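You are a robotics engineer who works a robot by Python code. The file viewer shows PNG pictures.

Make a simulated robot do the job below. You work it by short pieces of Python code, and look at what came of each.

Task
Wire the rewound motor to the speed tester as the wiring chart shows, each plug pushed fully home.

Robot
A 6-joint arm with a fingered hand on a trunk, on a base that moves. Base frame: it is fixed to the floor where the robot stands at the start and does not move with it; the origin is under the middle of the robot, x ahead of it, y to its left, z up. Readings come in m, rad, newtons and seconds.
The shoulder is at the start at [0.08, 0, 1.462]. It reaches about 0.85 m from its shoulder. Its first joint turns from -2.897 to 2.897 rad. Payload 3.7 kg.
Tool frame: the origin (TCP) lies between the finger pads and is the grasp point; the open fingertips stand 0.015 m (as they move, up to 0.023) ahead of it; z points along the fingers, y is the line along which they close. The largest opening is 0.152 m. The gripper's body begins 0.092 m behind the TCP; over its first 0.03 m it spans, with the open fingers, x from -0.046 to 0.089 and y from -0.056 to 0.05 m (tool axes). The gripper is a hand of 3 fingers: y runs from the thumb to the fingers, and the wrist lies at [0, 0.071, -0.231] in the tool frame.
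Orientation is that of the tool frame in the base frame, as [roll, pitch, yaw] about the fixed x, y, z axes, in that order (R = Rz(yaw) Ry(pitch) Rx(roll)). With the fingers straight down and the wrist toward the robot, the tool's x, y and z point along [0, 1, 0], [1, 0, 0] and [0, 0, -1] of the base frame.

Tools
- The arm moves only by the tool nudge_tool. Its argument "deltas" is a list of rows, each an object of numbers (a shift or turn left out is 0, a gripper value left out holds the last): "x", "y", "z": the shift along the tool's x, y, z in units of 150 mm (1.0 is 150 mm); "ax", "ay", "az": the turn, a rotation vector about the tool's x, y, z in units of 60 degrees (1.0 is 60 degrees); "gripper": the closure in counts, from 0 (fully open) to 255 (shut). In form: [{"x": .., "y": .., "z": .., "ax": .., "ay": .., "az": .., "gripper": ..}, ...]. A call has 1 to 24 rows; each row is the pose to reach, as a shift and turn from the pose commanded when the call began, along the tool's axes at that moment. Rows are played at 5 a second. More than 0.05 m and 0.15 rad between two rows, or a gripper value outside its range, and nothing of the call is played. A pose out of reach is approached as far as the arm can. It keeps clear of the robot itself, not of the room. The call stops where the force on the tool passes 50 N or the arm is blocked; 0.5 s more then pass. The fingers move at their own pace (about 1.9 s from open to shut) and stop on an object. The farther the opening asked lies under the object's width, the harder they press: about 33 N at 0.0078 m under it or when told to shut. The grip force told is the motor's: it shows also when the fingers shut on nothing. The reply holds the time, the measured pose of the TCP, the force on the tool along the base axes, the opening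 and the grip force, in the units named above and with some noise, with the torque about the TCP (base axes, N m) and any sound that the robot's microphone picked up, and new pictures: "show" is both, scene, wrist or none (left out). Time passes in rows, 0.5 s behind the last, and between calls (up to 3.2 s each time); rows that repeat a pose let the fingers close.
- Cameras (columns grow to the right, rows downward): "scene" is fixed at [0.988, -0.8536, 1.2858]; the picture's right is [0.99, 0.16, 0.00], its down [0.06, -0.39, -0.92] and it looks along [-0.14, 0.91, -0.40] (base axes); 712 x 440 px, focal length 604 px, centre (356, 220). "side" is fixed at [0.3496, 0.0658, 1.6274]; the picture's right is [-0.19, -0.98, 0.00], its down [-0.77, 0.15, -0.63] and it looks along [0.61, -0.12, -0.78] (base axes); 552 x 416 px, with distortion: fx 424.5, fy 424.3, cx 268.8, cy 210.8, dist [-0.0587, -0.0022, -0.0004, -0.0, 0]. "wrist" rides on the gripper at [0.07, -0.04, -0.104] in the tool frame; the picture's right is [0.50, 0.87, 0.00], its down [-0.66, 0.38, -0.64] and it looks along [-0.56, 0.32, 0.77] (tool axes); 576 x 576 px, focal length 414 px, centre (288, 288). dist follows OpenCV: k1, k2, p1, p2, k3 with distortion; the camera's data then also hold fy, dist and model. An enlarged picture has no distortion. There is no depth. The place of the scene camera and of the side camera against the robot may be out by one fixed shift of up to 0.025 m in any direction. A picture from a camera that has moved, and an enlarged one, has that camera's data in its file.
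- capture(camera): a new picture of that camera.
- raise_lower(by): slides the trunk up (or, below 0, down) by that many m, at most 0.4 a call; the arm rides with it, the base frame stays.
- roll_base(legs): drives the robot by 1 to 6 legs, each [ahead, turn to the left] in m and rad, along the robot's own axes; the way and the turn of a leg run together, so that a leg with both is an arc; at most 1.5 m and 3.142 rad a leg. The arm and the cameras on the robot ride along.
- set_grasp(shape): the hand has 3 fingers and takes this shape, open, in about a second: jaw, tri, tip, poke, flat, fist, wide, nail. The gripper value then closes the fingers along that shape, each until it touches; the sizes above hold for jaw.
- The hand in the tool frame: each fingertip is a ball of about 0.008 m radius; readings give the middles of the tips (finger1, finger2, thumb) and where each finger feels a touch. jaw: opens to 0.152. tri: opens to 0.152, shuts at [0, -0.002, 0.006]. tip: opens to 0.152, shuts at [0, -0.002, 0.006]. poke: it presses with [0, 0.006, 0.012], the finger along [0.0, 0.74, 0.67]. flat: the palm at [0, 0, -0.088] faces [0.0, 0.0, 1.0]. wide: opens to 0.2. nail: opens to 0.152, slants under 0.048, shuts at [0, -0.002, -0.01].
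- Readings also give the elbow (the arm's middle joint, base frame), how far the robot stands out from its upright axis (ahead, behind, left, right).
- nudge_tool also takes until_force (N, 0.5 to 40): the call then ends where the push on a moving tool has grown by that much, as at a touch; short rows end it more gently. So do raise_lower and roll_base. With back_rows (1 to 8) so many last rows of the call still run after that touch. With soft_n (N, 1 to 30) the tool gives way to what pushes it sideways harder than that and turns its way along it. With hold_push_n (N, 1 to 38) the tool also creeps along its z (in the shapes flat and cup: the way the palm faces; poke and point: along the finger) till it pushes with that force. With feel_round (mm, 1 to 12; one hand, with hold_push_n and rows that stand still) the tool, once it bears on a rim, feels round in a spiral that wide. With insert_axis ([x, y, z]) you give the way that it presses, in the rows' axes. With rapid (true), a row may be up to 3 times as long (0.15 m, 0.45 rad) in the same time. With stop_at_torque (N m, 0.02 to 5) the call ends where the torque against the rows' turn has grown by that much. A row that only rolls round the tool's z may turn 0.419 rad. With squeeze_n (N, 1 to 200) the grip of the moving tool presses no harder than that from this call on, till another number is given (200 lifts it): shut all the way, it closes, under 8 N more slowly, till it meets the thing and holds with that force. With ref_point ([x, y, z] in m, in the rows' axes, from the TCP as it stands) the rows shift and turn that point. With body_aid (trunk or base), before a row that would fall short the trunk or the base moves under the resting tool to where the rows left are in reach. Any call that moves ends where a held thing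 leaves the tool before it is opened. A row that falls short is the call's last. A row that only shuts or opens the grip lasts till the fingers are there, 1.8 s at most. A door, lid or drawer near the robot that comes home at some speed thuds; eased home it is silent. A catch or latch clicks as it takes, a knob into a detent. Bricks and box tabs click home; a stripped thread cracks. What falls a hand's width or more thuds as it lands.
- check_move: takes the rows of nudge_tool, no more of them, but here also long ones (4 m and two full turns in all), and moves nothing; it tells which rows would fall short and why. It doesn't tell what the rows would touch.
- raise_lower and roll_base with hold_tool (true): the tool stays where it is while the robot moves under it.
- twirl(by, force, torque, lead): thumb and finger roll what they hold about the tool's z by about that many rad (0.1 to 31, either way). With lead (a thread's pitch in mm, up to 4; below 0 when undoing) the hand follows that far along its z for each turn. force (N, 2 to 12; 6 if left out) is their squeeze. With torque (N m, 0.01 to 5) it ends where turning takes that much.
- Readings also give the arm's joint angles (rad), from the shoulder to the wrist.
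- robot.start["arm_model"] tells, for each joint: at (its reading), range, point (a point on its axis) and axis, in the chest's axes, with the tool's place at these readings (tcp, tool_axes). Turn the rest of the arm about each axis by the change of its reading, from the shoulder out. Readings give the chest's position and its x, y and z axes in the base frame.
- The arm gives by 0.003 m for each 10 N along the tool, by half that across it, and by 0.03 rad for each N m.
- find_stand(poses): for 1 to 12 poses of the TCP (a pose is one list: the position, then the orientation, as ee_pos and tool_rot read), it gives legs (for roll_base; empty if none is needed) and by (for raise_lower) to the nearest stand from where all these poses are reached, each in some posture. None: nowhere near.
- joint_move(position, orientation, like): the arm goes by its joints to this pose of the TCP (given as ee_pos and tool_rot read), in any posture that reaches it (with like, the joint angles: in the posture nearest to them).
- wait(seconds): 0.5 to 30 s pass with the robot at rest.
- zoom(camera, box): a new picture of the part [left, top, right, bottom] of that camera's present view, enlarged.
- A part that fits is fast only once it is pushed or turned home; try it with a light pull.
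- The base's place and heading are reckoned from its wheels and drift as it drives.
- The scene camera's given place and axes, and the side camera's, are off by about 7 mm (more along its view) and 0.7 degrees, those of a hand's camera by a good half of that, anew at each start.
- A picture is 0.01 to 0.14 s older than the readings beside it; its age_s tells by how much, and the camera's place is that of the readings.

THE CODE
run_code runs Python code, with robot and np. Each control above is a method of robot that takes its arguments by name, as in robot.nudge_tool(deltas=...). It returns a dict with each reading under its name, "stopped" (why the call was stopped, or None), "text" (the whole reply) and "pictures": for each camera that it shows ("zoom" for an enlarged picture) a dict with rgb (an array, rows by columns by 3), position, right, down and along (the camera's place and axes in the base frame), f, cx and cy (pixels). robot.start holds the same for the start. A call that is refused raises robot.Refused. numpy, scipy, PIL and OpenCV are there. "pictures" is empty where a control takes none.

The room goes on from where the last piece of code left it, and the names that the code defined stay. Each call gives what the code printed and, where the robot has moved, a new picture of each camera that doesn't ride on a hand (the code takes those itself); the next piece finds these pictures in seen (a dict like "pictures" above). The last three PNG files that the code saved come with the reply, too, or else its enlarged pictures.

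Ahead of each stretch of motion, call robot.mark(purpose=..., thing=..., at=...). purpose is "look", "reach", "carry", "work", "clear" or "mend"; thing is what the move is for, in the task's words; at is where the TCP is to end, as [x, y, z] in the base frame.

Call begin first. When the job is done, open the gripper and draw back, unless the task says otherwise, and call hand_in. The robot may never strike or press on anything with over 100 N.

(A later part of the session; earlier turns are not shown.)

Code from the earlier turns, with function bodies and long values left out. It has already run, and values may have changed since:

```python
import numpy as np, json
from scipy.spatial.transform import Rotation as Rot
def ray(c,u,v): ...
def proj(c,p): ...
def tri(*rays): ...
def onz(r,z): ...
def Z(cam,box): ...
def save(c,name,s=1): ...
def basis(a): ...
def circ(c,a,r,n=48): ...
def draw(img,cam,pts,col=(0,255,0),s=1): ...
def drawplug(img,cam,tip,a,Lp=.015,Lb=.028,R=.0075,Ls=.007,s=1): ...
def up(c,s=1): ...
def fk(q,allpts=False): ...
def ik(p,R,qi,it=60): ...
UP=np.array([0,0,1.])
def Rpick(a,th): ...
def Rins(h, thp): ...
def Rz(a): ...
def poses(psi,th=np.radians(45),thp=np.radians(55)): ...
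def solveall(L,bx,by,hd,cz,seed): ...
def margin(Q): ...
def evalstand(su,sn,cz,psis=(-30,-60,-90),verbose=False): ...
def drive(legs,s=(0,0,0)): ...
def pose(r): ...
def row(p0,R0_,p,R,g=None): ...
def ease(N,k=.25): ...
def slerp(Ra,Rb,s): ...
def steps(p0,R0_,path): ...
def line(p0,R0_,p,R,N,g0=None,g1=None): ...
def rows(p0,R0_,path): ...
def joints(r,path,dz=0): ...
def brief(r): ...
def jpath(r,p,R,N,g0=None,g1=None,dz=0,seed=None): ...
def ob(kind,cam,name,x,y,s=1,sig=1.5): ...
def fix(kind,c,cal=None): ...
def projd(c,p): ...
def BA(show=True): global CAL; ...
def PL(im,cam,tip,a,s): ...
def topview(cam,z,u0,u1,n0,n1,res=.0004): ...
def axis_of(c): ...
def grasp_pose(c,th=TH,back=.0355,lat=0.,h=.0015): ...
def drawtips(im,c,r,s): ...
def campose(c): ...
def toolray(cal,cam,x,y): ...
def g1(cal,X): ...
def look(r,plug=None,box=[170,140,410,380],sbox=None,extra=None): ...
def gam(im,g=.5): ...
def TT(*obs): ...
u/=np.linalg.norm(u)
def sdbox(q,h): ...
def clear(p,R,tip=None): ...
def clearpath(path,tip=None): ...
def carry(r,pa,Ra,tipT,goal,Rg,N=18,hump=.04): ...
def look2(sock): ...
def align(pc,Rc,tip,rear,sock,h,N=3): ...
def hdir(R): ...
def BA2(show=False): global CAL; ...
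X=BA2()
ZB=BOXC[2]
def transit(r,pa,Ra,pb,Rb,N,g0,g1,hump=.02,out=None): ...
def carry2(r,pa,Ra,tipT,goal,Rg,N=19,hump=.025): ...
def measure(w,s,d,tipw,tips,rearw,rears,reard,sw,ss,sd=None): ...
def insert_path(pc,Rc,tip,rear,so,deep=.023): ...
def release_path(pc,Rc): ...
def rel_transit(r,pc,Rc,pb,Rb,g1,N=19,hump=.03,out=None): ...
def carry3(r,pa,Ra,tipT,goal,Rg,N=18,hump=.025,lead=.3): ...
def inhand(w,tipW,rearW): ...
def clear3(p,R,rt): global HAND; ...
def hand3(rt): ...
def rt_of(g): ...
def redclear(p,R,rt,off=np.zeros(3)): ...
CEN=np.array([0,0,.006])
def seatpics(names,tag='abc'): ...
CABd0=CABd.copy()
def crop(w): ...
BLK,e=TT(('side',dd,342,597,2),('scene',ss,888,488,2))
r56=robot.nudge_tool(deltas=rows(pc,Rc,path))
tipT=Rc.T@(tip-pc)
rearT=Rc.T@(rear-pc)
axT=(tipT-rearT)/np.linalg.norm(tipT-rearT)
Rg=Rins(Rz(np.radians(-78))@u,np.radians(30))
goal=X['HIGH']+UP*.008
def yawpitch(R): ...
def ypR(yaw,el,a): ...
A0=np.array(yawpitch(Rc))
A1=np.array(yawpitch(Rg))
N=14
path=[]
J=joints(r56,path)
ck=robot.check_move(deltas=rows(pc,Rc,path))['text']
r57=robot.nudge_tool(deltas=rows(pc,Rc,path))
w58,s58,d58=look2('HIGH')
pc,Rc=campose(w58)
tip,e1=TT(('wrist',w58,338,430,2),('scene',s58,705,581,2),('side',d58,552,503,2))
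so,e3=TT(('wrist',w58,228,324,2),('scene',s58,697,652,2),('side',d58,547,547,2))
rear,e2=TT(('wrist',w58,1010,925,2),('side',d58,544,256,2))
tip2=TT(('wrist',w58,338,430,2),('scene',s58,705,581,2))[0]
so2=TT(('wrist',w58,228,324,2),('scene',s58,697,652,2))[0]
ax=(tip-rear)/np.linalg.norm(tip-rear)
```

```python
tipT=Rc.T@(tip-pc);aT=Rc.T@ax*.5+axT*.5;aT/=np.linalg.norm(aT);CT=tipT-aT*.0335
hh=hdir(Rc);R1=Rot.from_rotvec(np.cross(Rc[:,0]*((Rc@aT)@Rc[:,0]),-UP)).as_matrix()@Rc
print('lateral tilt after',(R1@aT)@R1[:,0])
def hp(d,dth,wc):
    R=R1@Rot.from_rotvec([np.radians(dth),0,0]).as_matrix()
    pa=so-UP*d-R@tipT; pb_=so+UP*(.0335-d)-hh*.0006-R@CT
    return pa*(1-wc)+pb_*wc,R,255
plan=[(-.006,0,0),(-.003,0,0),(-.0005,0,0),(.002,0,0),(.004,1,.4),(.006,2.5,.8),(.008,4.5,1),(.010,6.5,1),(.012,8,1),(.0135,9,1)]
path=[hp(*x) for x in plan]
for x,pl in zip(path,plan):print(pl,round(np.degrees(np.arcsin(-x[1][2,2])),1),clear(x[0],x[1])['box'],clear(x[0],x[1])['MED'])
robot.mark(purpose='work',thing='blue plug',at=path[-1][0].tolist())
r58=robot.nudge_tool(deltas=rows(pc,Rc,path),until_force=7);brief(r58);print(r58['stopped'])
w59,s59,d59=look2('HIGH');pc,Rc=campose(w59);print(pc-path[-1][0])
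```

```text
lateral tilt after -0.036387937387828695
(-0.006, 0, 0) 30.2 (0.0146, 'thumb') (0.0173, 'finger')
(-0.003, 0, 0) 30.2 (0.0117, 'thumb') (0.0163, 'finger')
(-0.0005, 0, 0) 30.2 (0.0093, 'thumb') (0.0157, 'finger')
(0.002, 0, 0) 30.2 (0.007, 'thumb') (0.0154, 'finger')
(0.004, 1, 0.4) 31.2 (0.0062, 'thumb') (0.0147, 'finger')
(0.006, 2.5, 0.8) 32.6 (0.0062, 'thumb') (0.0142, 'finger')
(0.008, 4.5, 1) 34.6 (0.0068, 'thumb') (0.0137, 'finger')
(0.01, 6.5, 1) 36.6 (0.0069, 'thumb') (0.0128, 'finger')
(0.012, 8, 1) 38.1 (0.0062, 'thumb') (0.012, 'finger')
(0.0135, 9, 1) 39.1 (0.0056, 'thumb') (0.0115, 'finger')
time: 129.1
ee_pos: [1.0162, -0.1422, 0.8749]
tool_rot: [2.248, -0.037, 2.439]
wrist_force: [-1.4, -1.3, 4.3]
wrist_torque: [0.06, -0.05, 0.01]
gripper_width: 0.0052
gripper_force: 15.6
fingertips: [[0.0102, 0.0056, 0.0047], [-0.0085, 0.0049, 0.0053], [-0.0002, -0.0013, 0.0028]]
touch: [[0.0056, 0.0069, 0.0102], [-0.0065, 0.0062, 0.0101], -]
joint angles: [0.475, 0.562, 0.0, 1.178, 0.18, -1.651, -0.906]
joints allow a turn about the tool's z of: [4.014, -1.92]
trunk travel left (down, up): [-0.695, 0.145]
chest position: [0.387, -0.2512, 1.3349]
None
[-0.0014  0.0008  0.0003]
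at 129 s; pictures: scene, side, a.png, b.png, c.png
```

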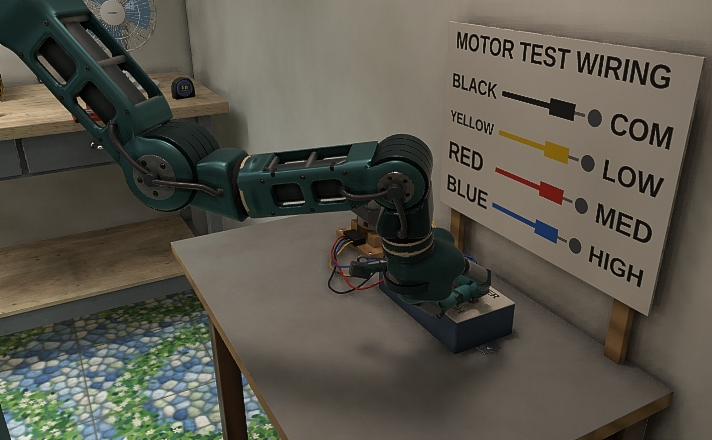

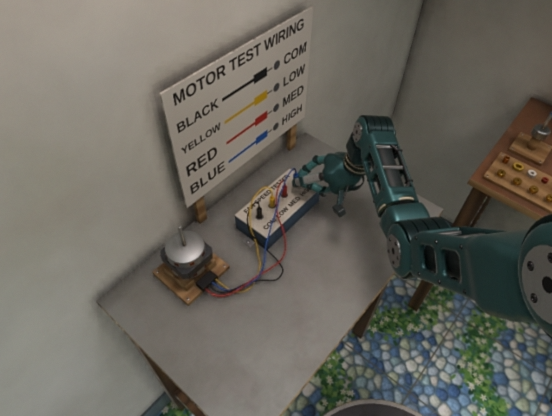

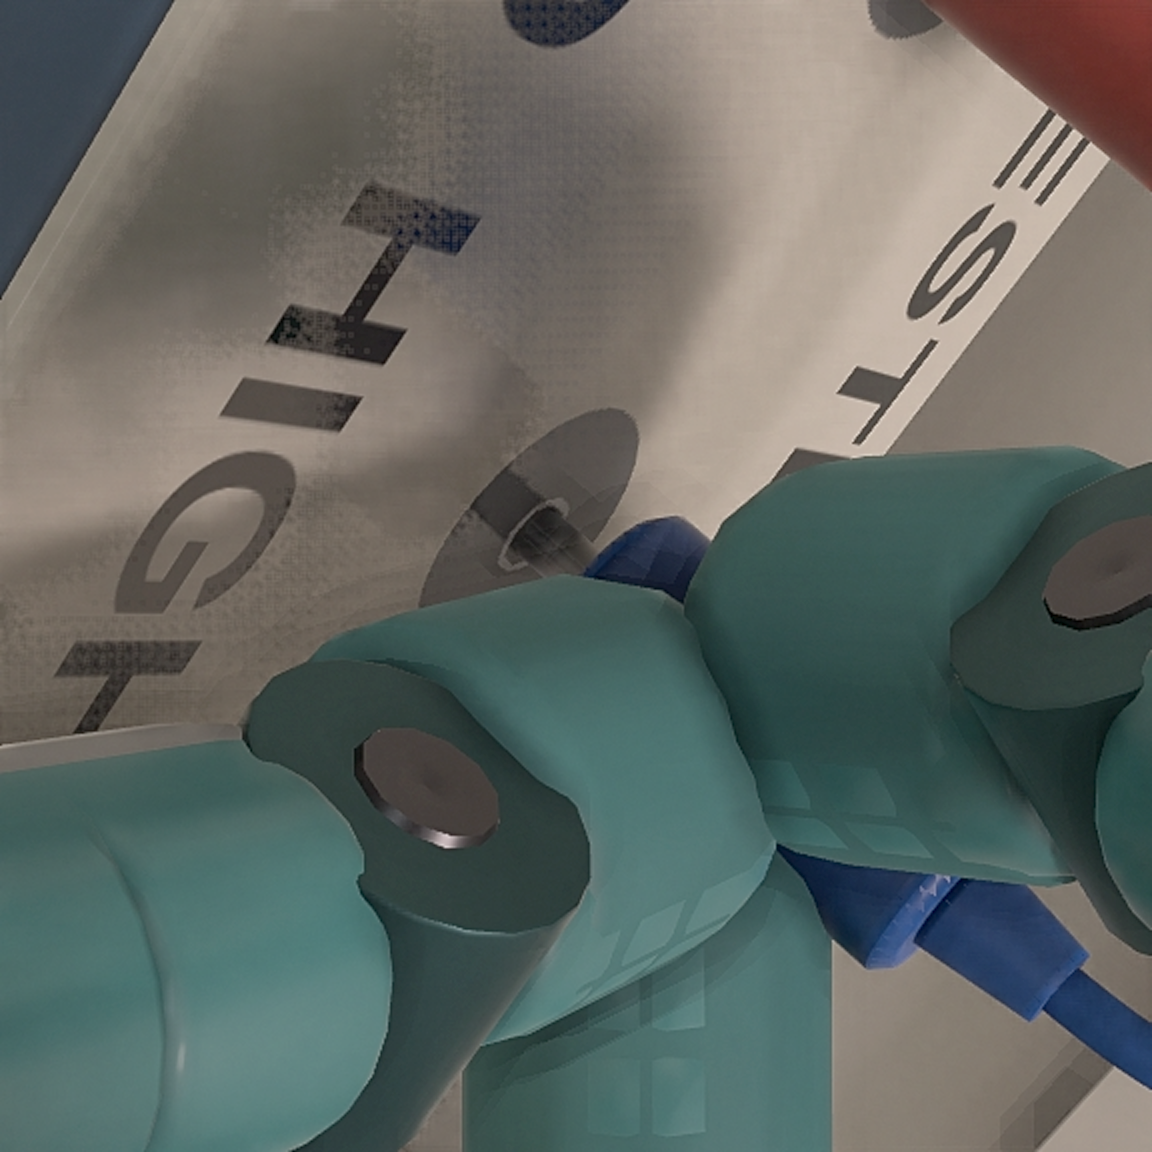

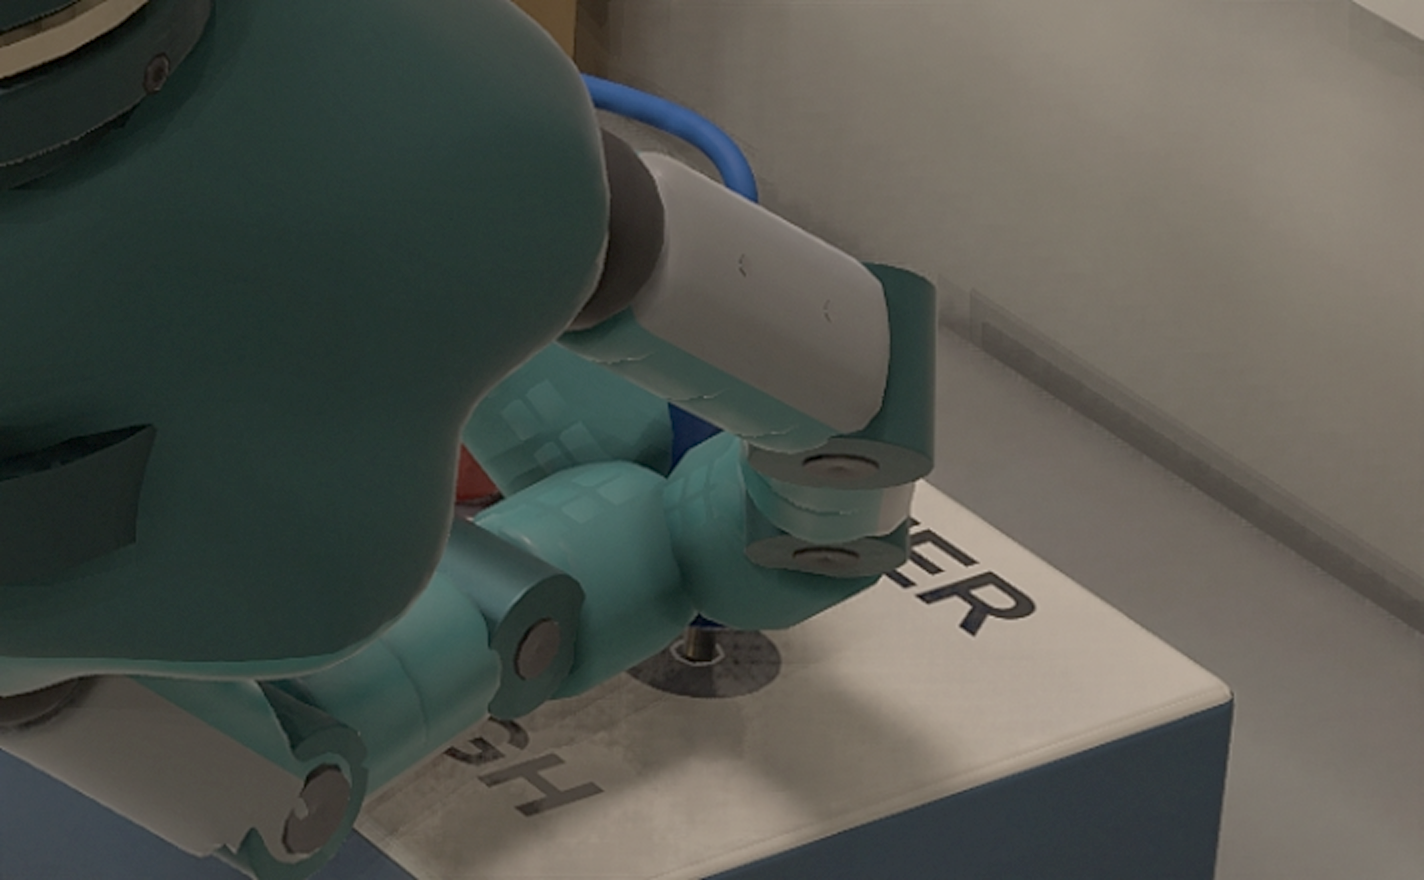

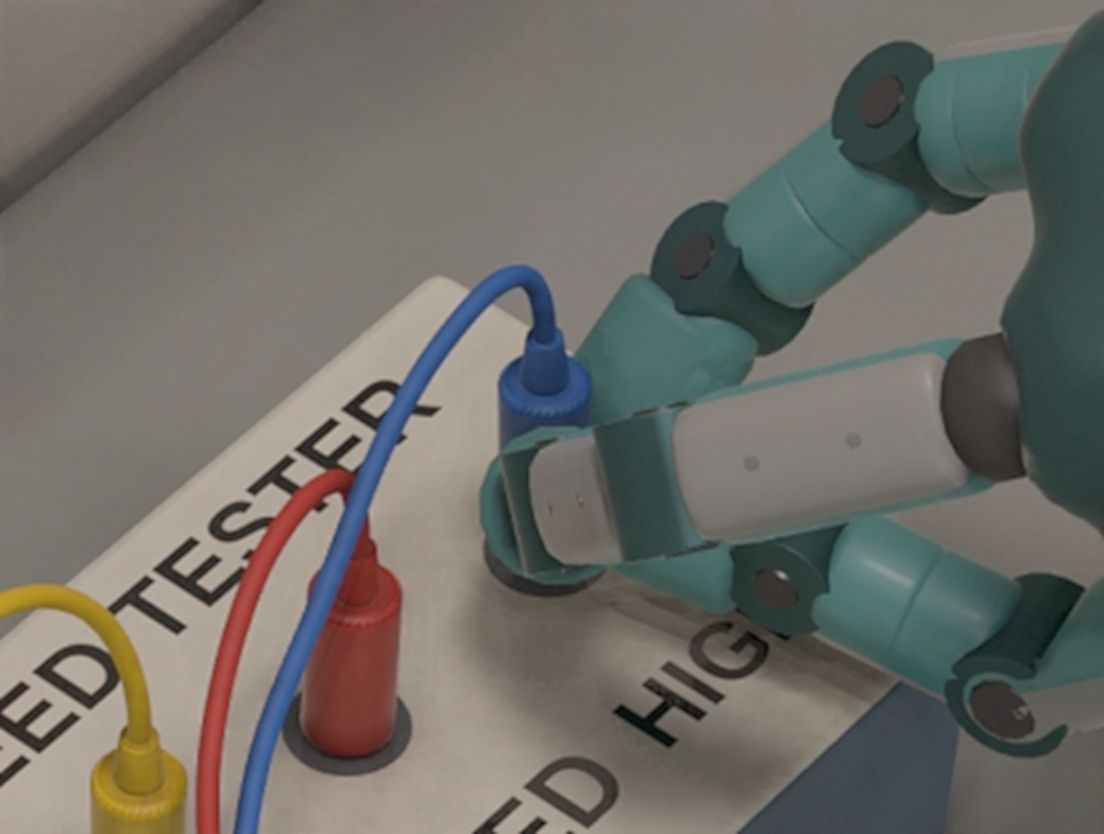

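```python
rear,e2=TT(('wrist',w59,1060,988,2),('side',d59,544,339,2));so,e3=TT(('wrist',w59,533,533,2),('scene',s59,697,652,2),('side',d59,547,547,2));print(rear-so,np.round(e2,4),so-X['HIGH'])
def plugclear(p,R,rt,sock,gap):
    b=(9,'')
    for c,rad,nm in hand3(rt):
        q=p+R@c-sock;rr=np.linalg.norm(q[:2])
        d=min(sdbox(np.array([rr,q[2]-gap-.0135]),np.array([.0068,.0135])),sdbox(np.array([rr,q[2]-gap-.036]),np.array([.0033,.012])))-rad
        if d<b[0]:b=(round(float(d),4),nm)
    return b
CABd=CABd0+X['HIGH']-X['MED']
h0=hdir(Rc);c0=pc+Rc@CEN;print((c0-X['HIGH'])@h0,c0[2]-ZB)
for psi,th in((-38,70),(-38,67),(-42,66)):
    Rg3=Rins(Rz(np.radians(psi))@u,np.radians(th));cg=X['HIGH']+np.array([0,-.001,.025]);pg=cg-Rg3@CEN
    J=joints(r58,line(pc,Rc,pg,Rg3,6)+[(pg-UP*.022,Rg3,None)]);c1=clear3(pg,Rg3,rt_of(205))
    print(psi,th,np.round(J[-2],2),np.round(J[-1,2],2),c1['MED'],c1['cable'],c1['chart'],robot.check_move(deltas=rows(pc,Rc,[(pg,Rg3,None),(pg-UP*.022,Rg3,None)]))['text'][:90])
```

```text
[0.002  0.0022 0.0412] [0.0001 0.0001] [ 0.     -0.0002 -0.0005]
0.012659283923833307 0.01780455891157684
-38 70 [ 0.28  1.08  0.31 -0.35 -1.45 -1.38  0.  ] 0.42 (0.005, 'f1') 0.0028 (0.0572, 'f2') would fall short: row 2 (row 2: the arm is stretched; short by 0.021 m and 0.017 rad; the 
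-38 67 [ 0.3   1.09  0.29 -0.3  -1.42 -1.4   0.  ] 0.38 (0.0059, 'f1') 0.0037 (0.0589, 'f2') would fall short: row 2 (row 2: the arm is stretched; short by 0.02 m and 0.017 rad; the l
-42 66 [ 0.31  1.03  0.42 -0.28 -1.5  -1.37  0.  ] 0.61 (0.0038, 'f1') 0.0013 (0.0613, 'f2') would fall short: row 2 (row 2: the arm is stretched; short by 0.021 m and 0.0 rad; the la
at 129 s; pictures: scene, side
```

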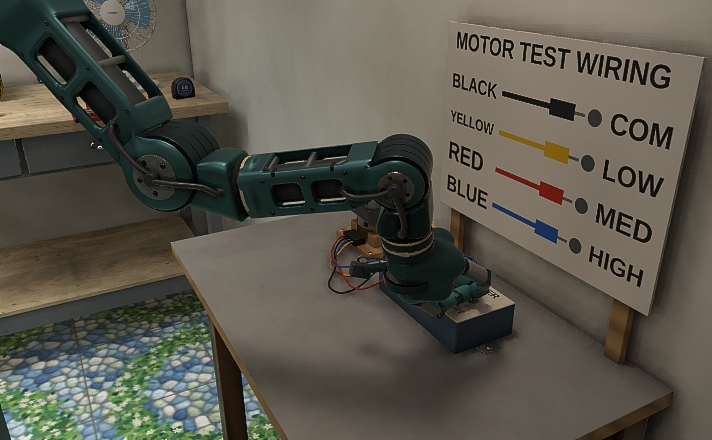

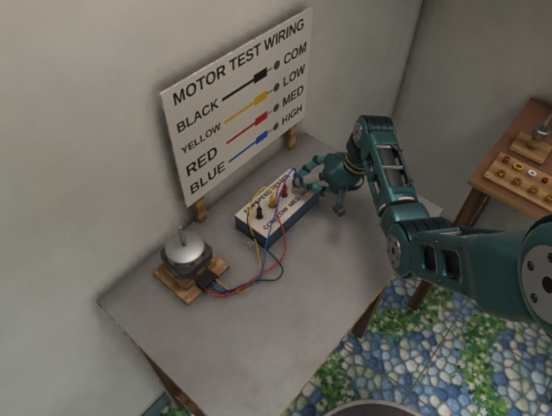

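```python
Rg3=Rins(Rz(np.radians(-42))@u,np.radians(66));cg=X['HIGH']+np.array([-.0002,-.0012,.0245])
A0=np.array(yawpitch(Rc));A1=np.array(yawpitch(Rg3))
plan=[(.02,.12,-.10,.0015,243),(.08,.28,-.22,.0045,234),(.18,.46,-.26,.0075,223),(.33,.62,-.20,.008,212),(.51,.76,0,.007,205),(.69,.87,.35,.005,205),(.85,.95,.7,.003,205),(.96,.99,.92,.001,205),(1,1,1,0,205)]
path=[]
for sy,sp_,f,hz,g in plan:
    R=ypR(A0[0]+(A1[0]-A0[0])*sy,A0[1]*(1-sy),A0[2]+(A1[2]-A0[2])*sp_);c=c0+(cg-c0)*[f,f,sy]+UP*hz;p=c-R@CEN;path.append((p,R,g))
    cl=clear3(p,R,rt_of(g));print(g,round(np.degrees(np.arcsin(-R[2,2]))),plugclear(p,R,rt_of(g),X['HIGH'],.005),cl['box'],cl['MED'],cl['cable'])
print('now',clear3(pc,Rc,.009)['box'],clear(pc,Rc)['box'])
pcmd=pc-UP*.0025-h0*.0006
print(steps(pc,Rc,path),np.round(joints(r58,path)[-1],2),robot.check_move(deltas=rows(pcmd,Rc,path))['text'][:100])
```

```text
243 42 (-0.0029, 'f2nail') (-0.0029, 'th') (0.0132, 'f1') 0.0108
234 46 (-0.001, 'f2nail') (0.0009, 'th') (0.0123, 'f1') 0.0082
223 51 (-0.0001, 'f2') (0.005, 'th') (0.0106, 'f1') 0.0055
212 56 (0.0003, 'f2') (0.006, 'th') (0.0088, 'f1') 0.004
205 59 (0.0007, 'f2') (0.0065, 'th') (0.007, 'f1') 0.003
205 62 (0.0014, 'f2') (0.0071, 'th') (0.0057, 'f1') 0.0021
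205 65 (0.004, 'f2') (0.0072, 'th') (0.0047, 'f1') 0.0013
205 66 (0.0061, 'f2') (0.0064, 'th') (0.0042, 'f1') 0.0014
205 66 (0.0069, 'f2') (0.0058, 'th') (0.004, 'f1') 0.0016
now (-0.0053, 'th') (0.0056, 'thumb')
(np.float64(0.004530416680873775), 0.13251276156852734) [ 0.31  1.03  0.42 -0.28 -1.5  -1.37  0.  ] every row is in reach
fingertips at the last pose, as now bent (base frame): [[1.017, -0.125, 0.882]
at 129 s; pictures: scene, side
```

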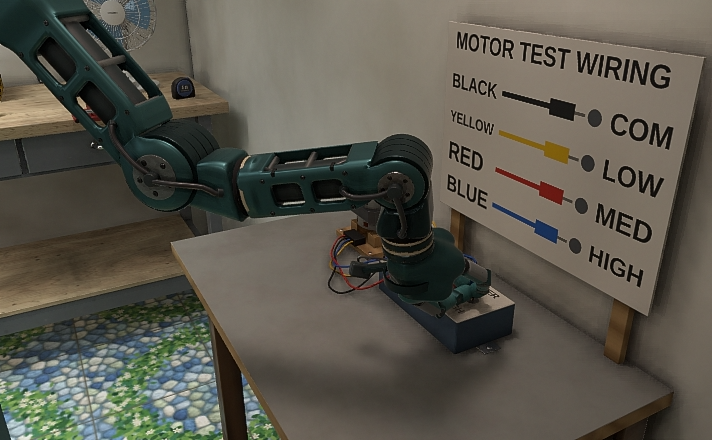

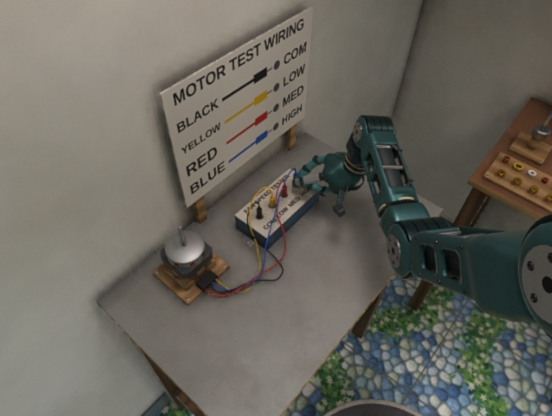

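```python
plan=[(.02,.14,-.12,.003,245),(.08,.31,-.28,.006,234),(.18,.49,-.36,.008,222),(.33,.64,-.30,.008,211),(.51,.77,-.08,.007,205),(.69,.87,.30,.005,205),(.85,.95,.68,.003,205),(.96,.99,.92,.001,205),(1,1,1,0,205)]
path=[]
for sy,sp_,f,hz,g in plan:
    R=ypR(A0[0]+(A1[0]-A0[0])*sy,A0[1]*(1-sy),A0[2]+(A1[2]-A0[2])*sp_)
    c=cg+hdir(R)*np.linalg.norm((c0-cg)[:2])*(1-f)*min(1,sy*3)+(c0-cg)*[1,1,0]*(1-f)*(1-min(1,sy*3));c[2]=c0[2]+(cg[2]-c0[2])*sy+hz;p=c-R@CEN;path.append((p,R,g))
    cl=clear3(p,R,rt_of(g));print(g,plugclear(p,R,rt_of(g),X['HIGH'],.005),cl['box'],cl['MED'],cl['cable'])
print(steps(pc,Rc,path));assert robot.check_move(deltas=rows(pcmd,Rc,path))['text'].startswith('every row')
robot.mark(purpose='mend',thing='blue plug',at=path[-1][0].tolist())
r59=robot.nudge_tool(deltas=rows(pcmd,Rc,path),until_force=10);brief(r59);print(r59['stopped'])
w60,s60,d60=look2('HIGH');pc,Rc=campose(w60);print('centre-HIGH',pc+Rc@CEN-X['HIGH'],'reading',pose(r59)[0]+pose(r59)[1]@CEN-X['HIGH'])
```

```text
245 (-0.0034, 'f2nail') (-0.0005, 'th') (0.014, 'f1') 0.0109
234 (-0.0003, 'f2nail') (0.003, 'th') (0.0133, 'f1') 0.0084
222 (0.0024, 'f2') (0.0057, 'th') (0.0122, 'f1') 0.0067
211 (0.0038, 'f1') (0.006, 'th') (0.0116, 'f1') 0.0057
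205 (0.0047, 'f1') (0.0066, 'th') (0.01, 'f1') 0.0047
205 (0.0046, 'f1') (0.0071, 'th') (0.0078, 'f1') 0.0032
205 (0.0056, 'f1') (0.0072, 'th') (0.0055, 'f1') 0.0019
205 (0.0065, 'f2') (0.0064, 'th') (0.0043, 'f1') 0.0015
205 (0.0069, 'f2') (0.0058, 'th') (0.004, 'f1') 0.0016
(np.float64(0.004933809561421151), 0.13009435364051464)
time: 131.5
ee_pos: [1.0265, -0.1325, 0.8833]
tool_rot: [2.729, -0.007, 3.061]
wrist_force: [0.4, 0.0, 0.0]
wrist_torque: [-0.02, -0.01, 0.03]
gripper_width: 0.0304
gripper_force: 0.0
fingertips: [[0.0202, 0.0116, 0.0063], [-0.0197, 0.0119, 0.0063], [0.0001, -0.0231, 0.0061]]
joint angles: [0.305, 1.065, 0.0, 0.349, -0.281, -1.477, -1.353]
joints allow a turn about the tool's z of: [0.0, -1.571]
trunk travel left (down, up): [-0.695, 0.145]
chest position: [0.3878, -0.2505, 1.3337]
None
centre-HIGH [ 0.0003 -0.0002  0.0266] reading [0.0008 0.0004 0.0255]
at 131 s; pictures: scene, side, a.png, b.png, c.png
```

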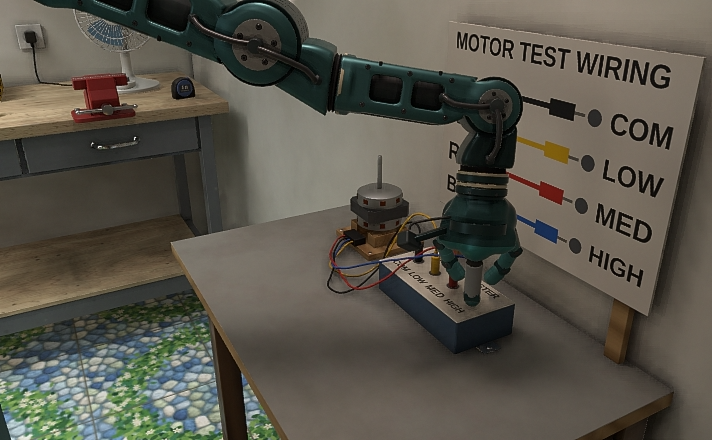

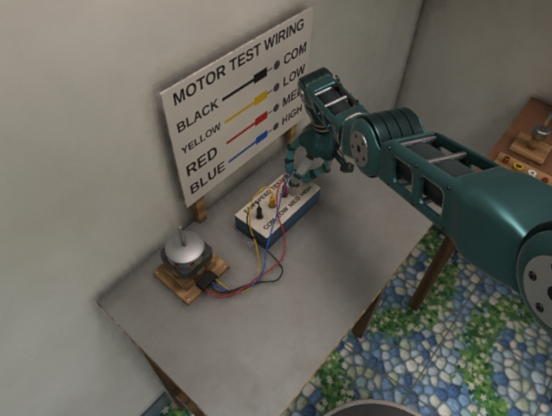

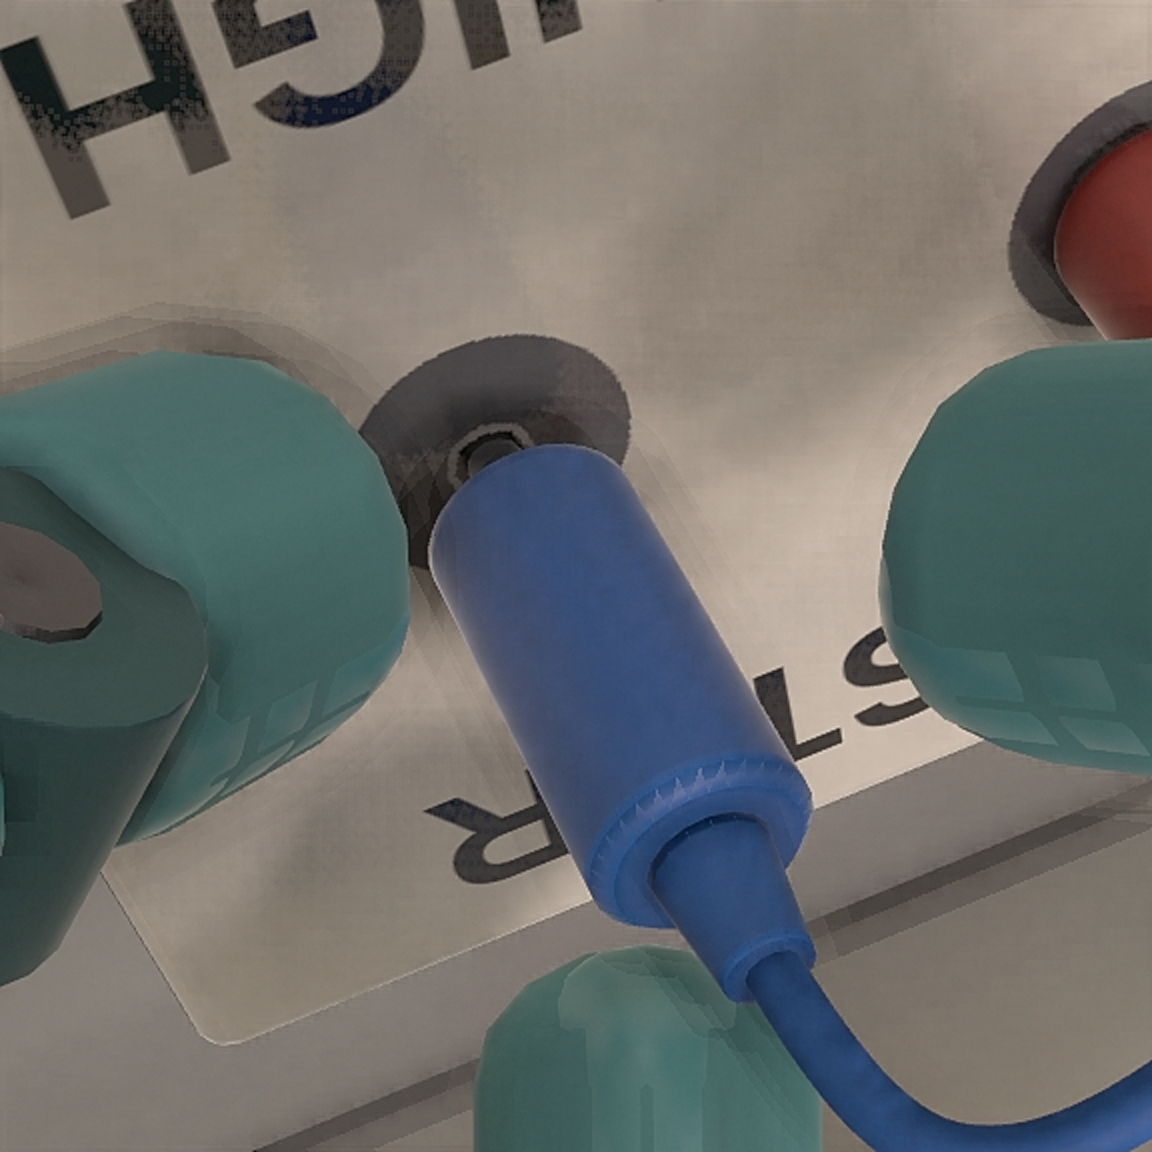

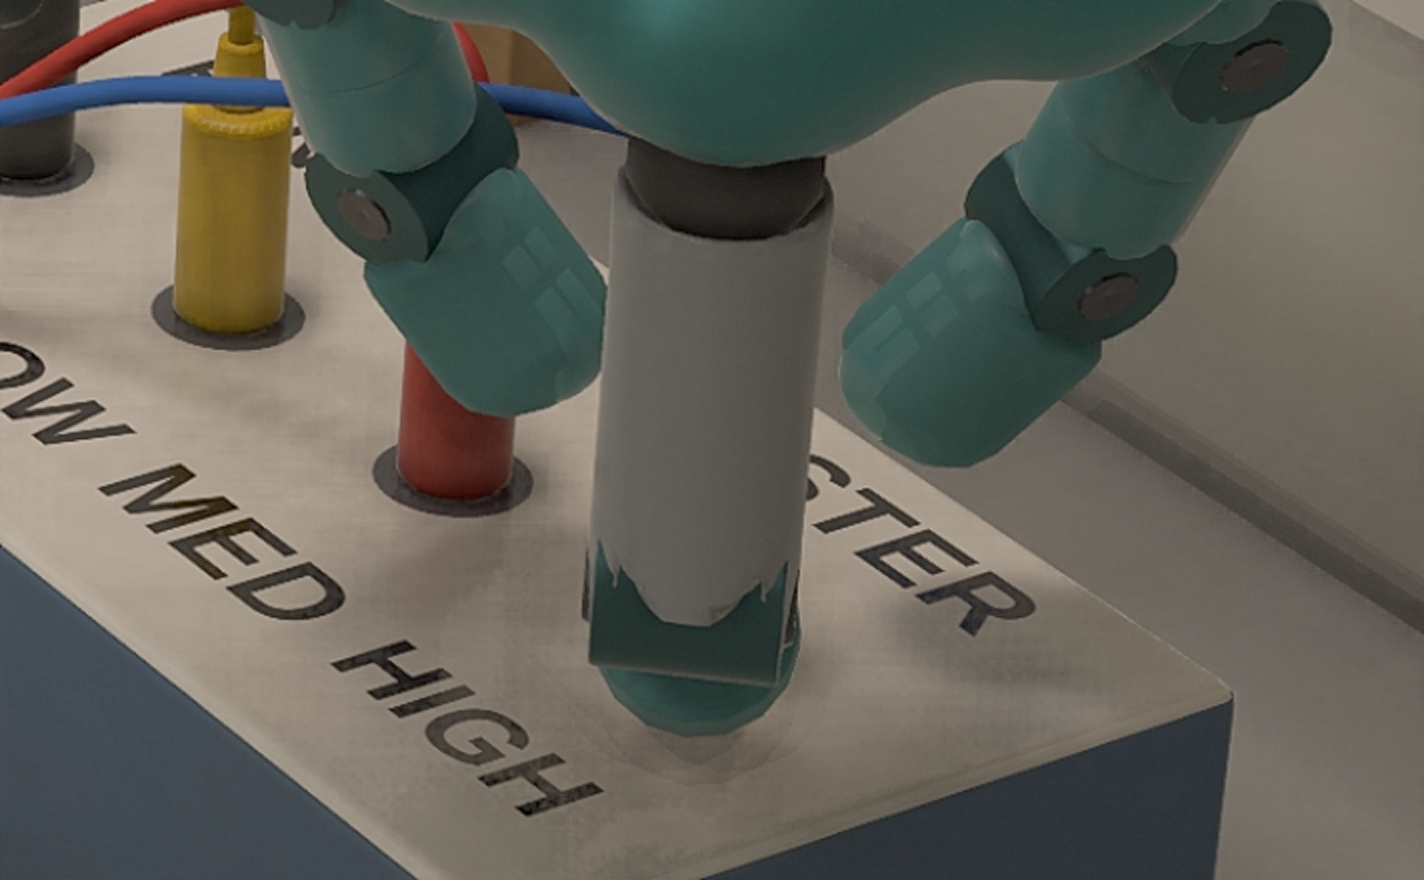

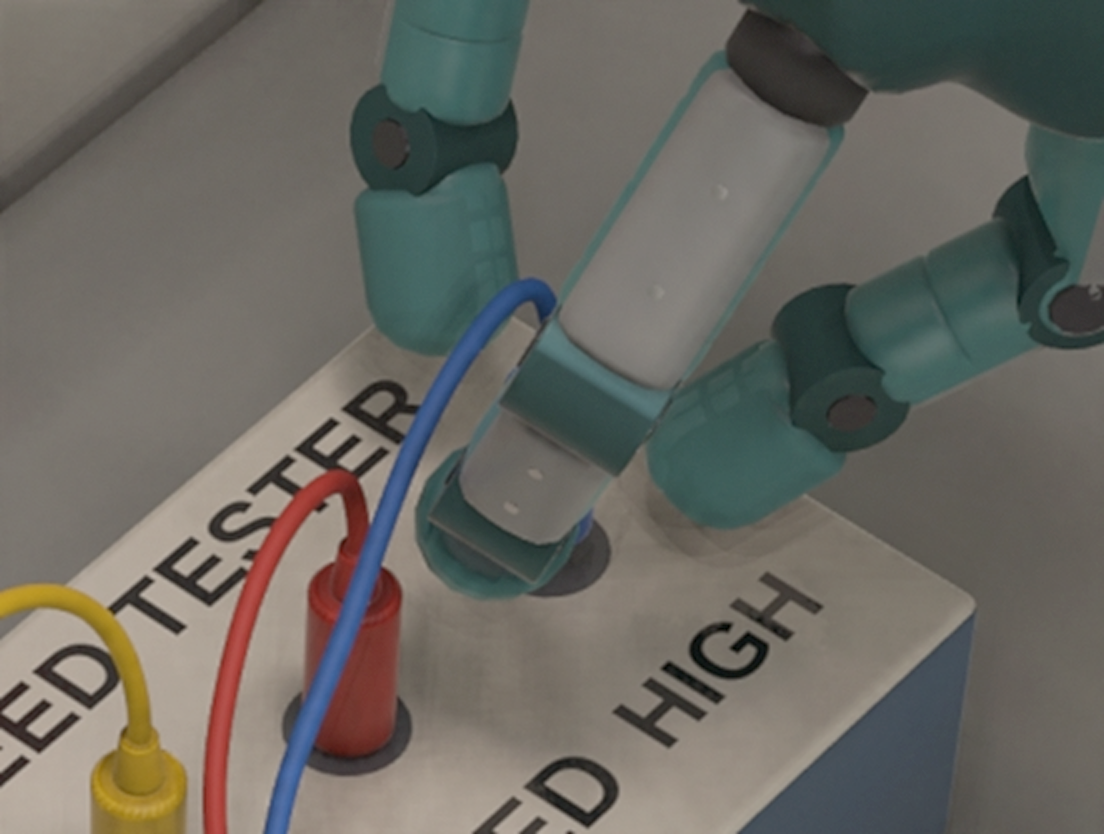

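```python
cw=fix('wrist',w60);so=onz(ray(cw,490/2,457/2),ZB);print('socket seen - X',so-X['HIGH'])
cg=so+np.array([.0005,-.0002,.0240]);p1=cg-Rc@CEN;print(p1-pc);assert np.linalg.norm(p1-pc)<.005
robot.mark(purpose='mend',thing='blue plug',at=p1.tolist())
r60=robot.nudge_tool(deltas=rows(pc,Rc,[(p1,Rc,215)]+[(p1,Rc,255)]*4),squeeze_n=25);brief(r60);print(r60['stopped'])
w61,s61,d61=look2('HIGH');pc,Rc=campose(w61);print('centre-HIGH',pc+Rc@CEN-X['HIGH'])
```

```text
socket seen - X [-0.0003 -0.001  -0.    ]
[-0.0001 -0.001  -0.0026]
time: 133.7
ee_pos: [1.0264, -0.1359, 0.8806]
tool_rot: [2.732, -0.006, 3.059]
wrist_force: [-1.1, -3.0, 0.3]
mean force: [0.13, -3.02, -0.19]
wrist_torque: [-0.05, -0.01, -0.01]
gripper_width: 0.015
gripper_force: 25.0
fingertips: [[0.0124, 0.0071, 0.0035], [-0.0118, 0.0057, 0.0033], [-0.0001, -0.0057, 0.0027]]
touch: [[0.0073, 0.0079, 0.0032], [-0.0051, 0.005, 0.0028], [0.0009, -0.0009, 0.0061]]
joint angles: [0.309, 1.089, 0.0, 0.278, -0.286, -1.431, -1.34]
joints allow a turn about the tool's z of: [0.0, -1.571]
trunk travel left (down, up): [-0.695, 0.145]
chest position: [0.3872, -0.2517, 1.3357]
None
centre-HIGH [ 0.0002 -0.0034  0.0219]
at 134 s; pictures: scene, side, a.png, b.png, c.png
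```

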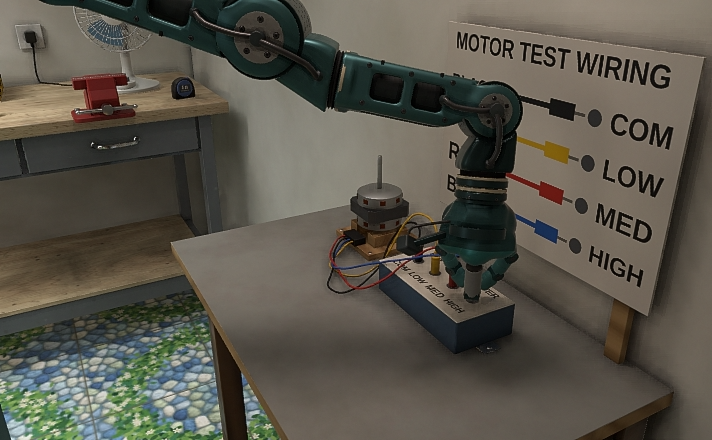

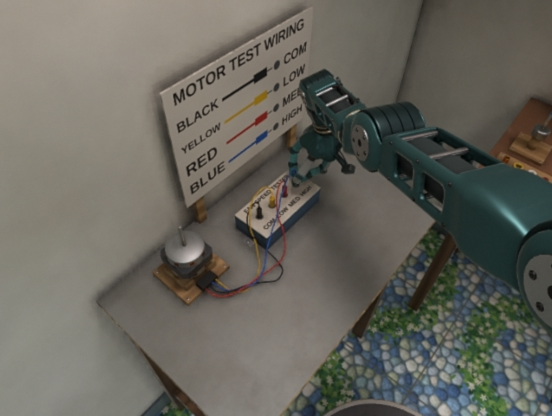

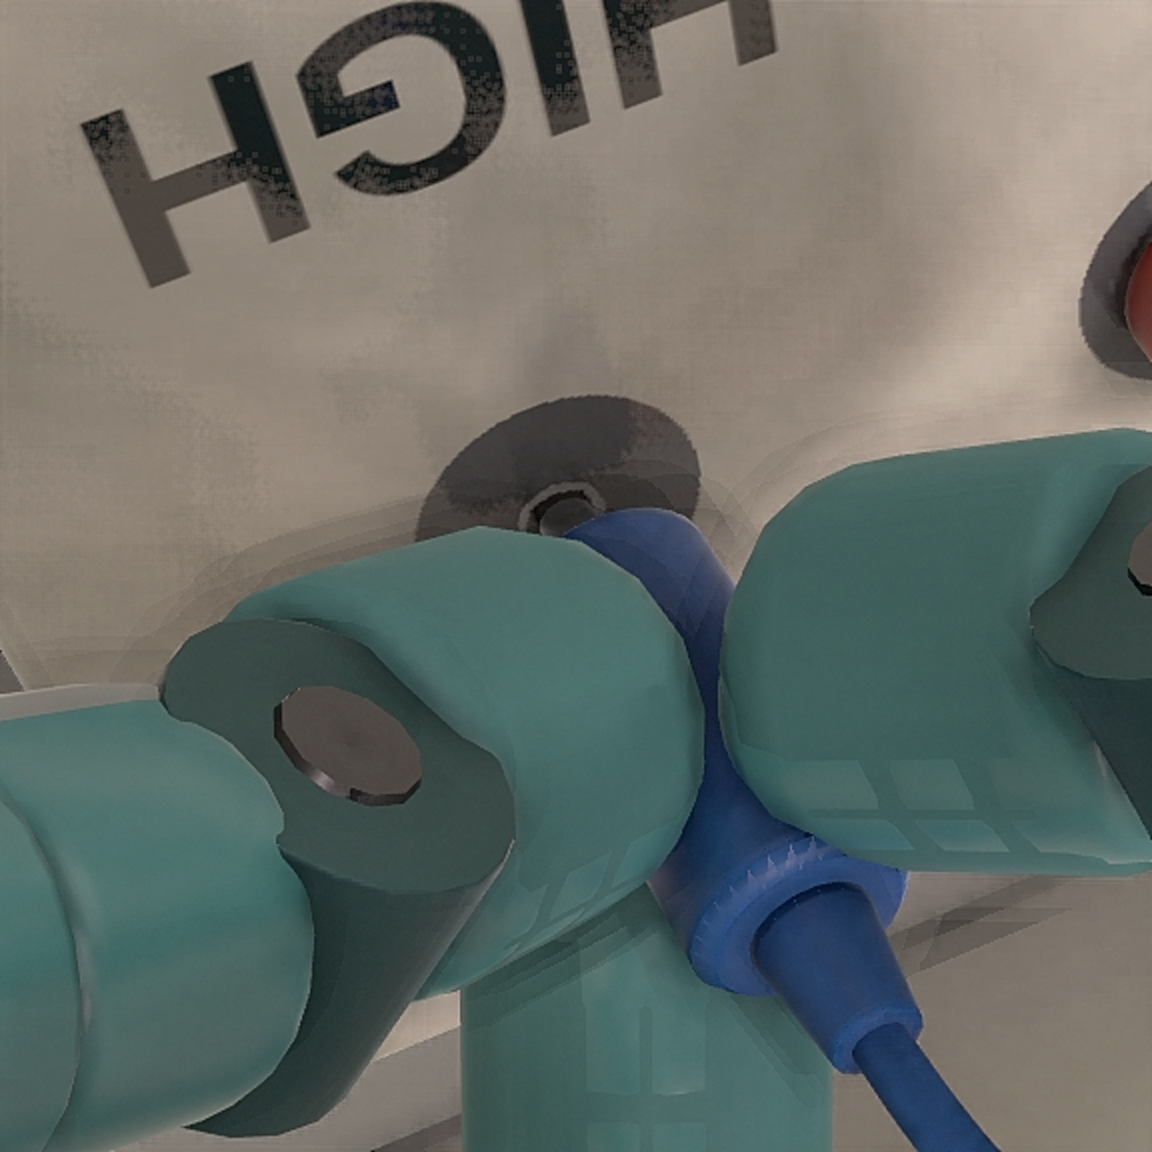

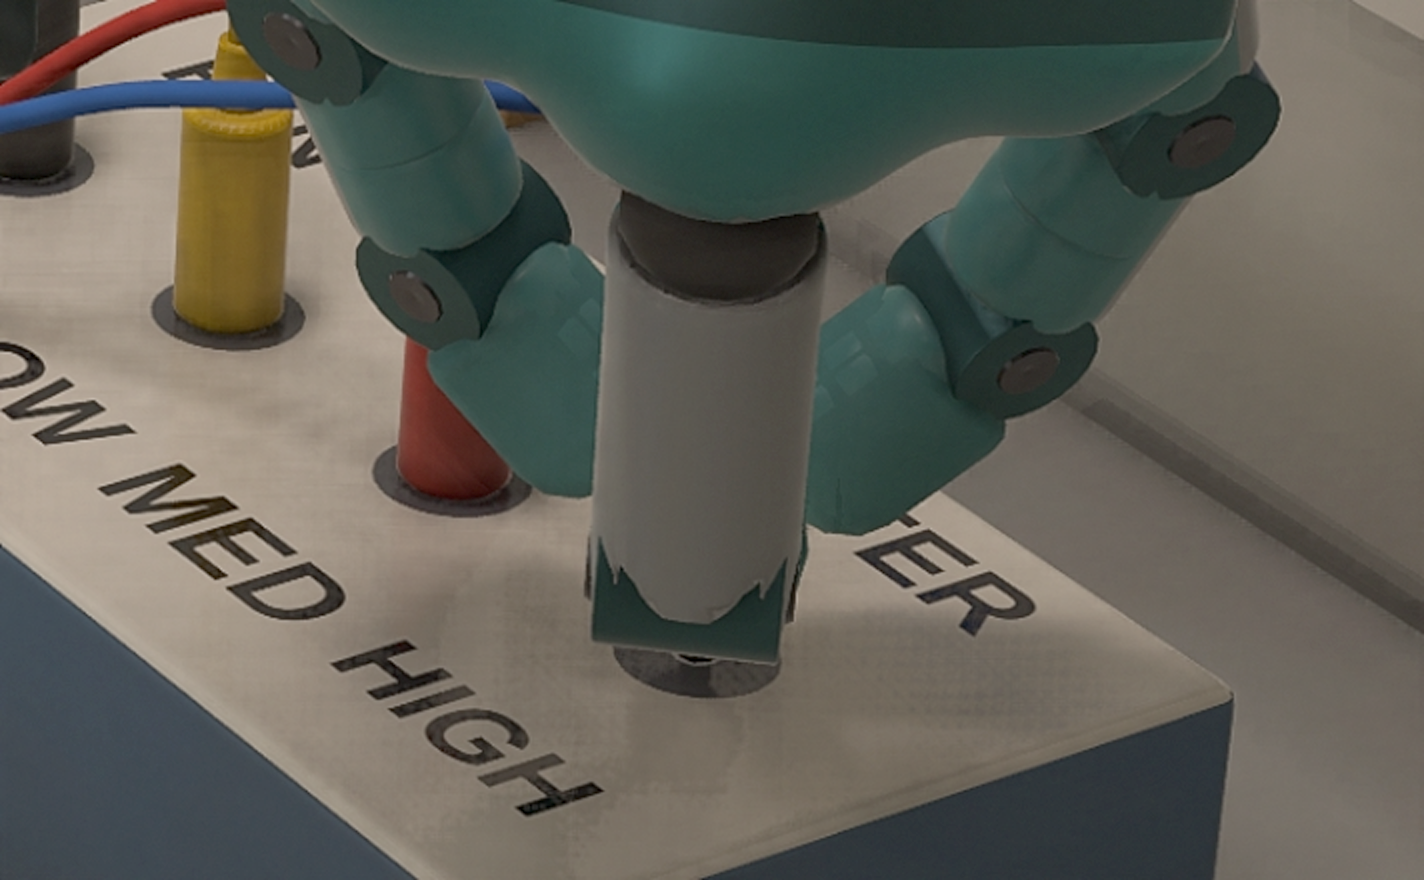

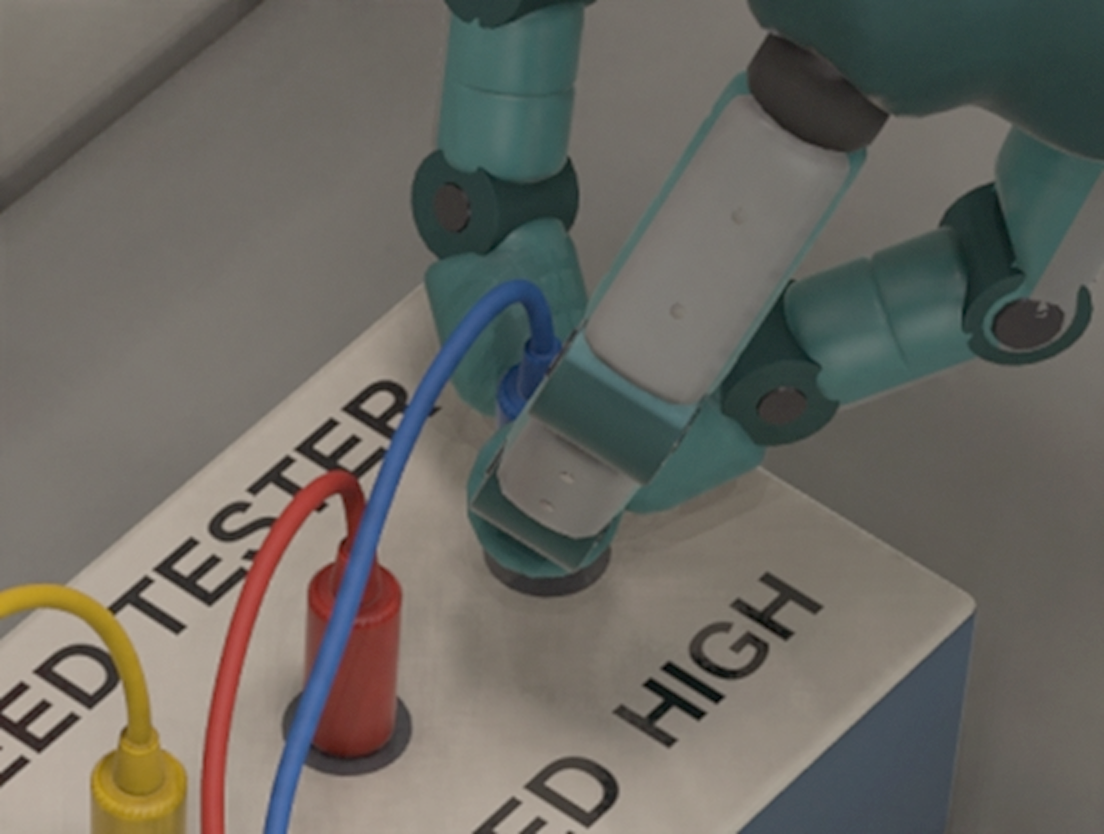

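```python
p1=pc+hdir(Rc)*.0021
robot.mark(purpose='work',thing='blue plug',at=(p1-UP*.005).tolist())
r61=robot.nudge_tool(deltas=rows(pc,Rc,[(p1,Rc,255)]));print(r61['ee_pos'],r61['wrist_force'],r61['gripper_force'],r61.get('touch'),r61['stopped'])
assert np.linalg.norm(r61['wrist_force'][:2])<2.8 and r61['gripper_force']>20
r62=robot.raise_lower(by=-.017,until_force=15);brief(r62);print(r62['stopped'])
w62,s62,d62=look2('HIGH');pc2,Rc2=campose(w62);print(pc2-pc)
```

```text
[1.0264, -0.1362, 0.8806] [0.2, -1.4, 0.5] 24.5 [[0.0071, 0.0079, 0.0031], [-0.0046, 0.005, 0.0025], [0.0006, -0.0013, 0.0045]] None
time: 135.9
ee_pos: [1.0284, -0.1382, 0.8725]
tool_rot: [2.729, -0.006, 3.061]
wrist_force: [-3.5, -1.5, 2.5]
wrist_torque: [-0.01, 0.01, 0.04]
gripper_width: 0.0149
gripper_force: 25.6
fingertips: [[0.0124, 0.0071, 0.0035], [-0.0118, 0.0057, 0.0033], [0.0003, -0.0044, 0.0025]]
touch: [[0.0068, 0.0072, 0.0031], [-0.0063, 0.0057, 0.0013], [0.0001, -0.0006, 0.0044]]
joint angles: [0.316, 1.117, 0.0, 0.237, -0.283, -1.417, -1.346]
trunk travel left (down, up): [-0.681, 0.159]
chest position: [0.386, -0.251, 1.321]
heard: snap
stopped: the force on the tool changed by as much as was asked; the commanded pose is now the measured one
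the force on the tool changed by as much as was asked; the commanded pose is now the measured one
[ 0.0014 -0.0023 -0.0076]
at 136 s; pictures: scene, side, a.png, b.png, c.png
```

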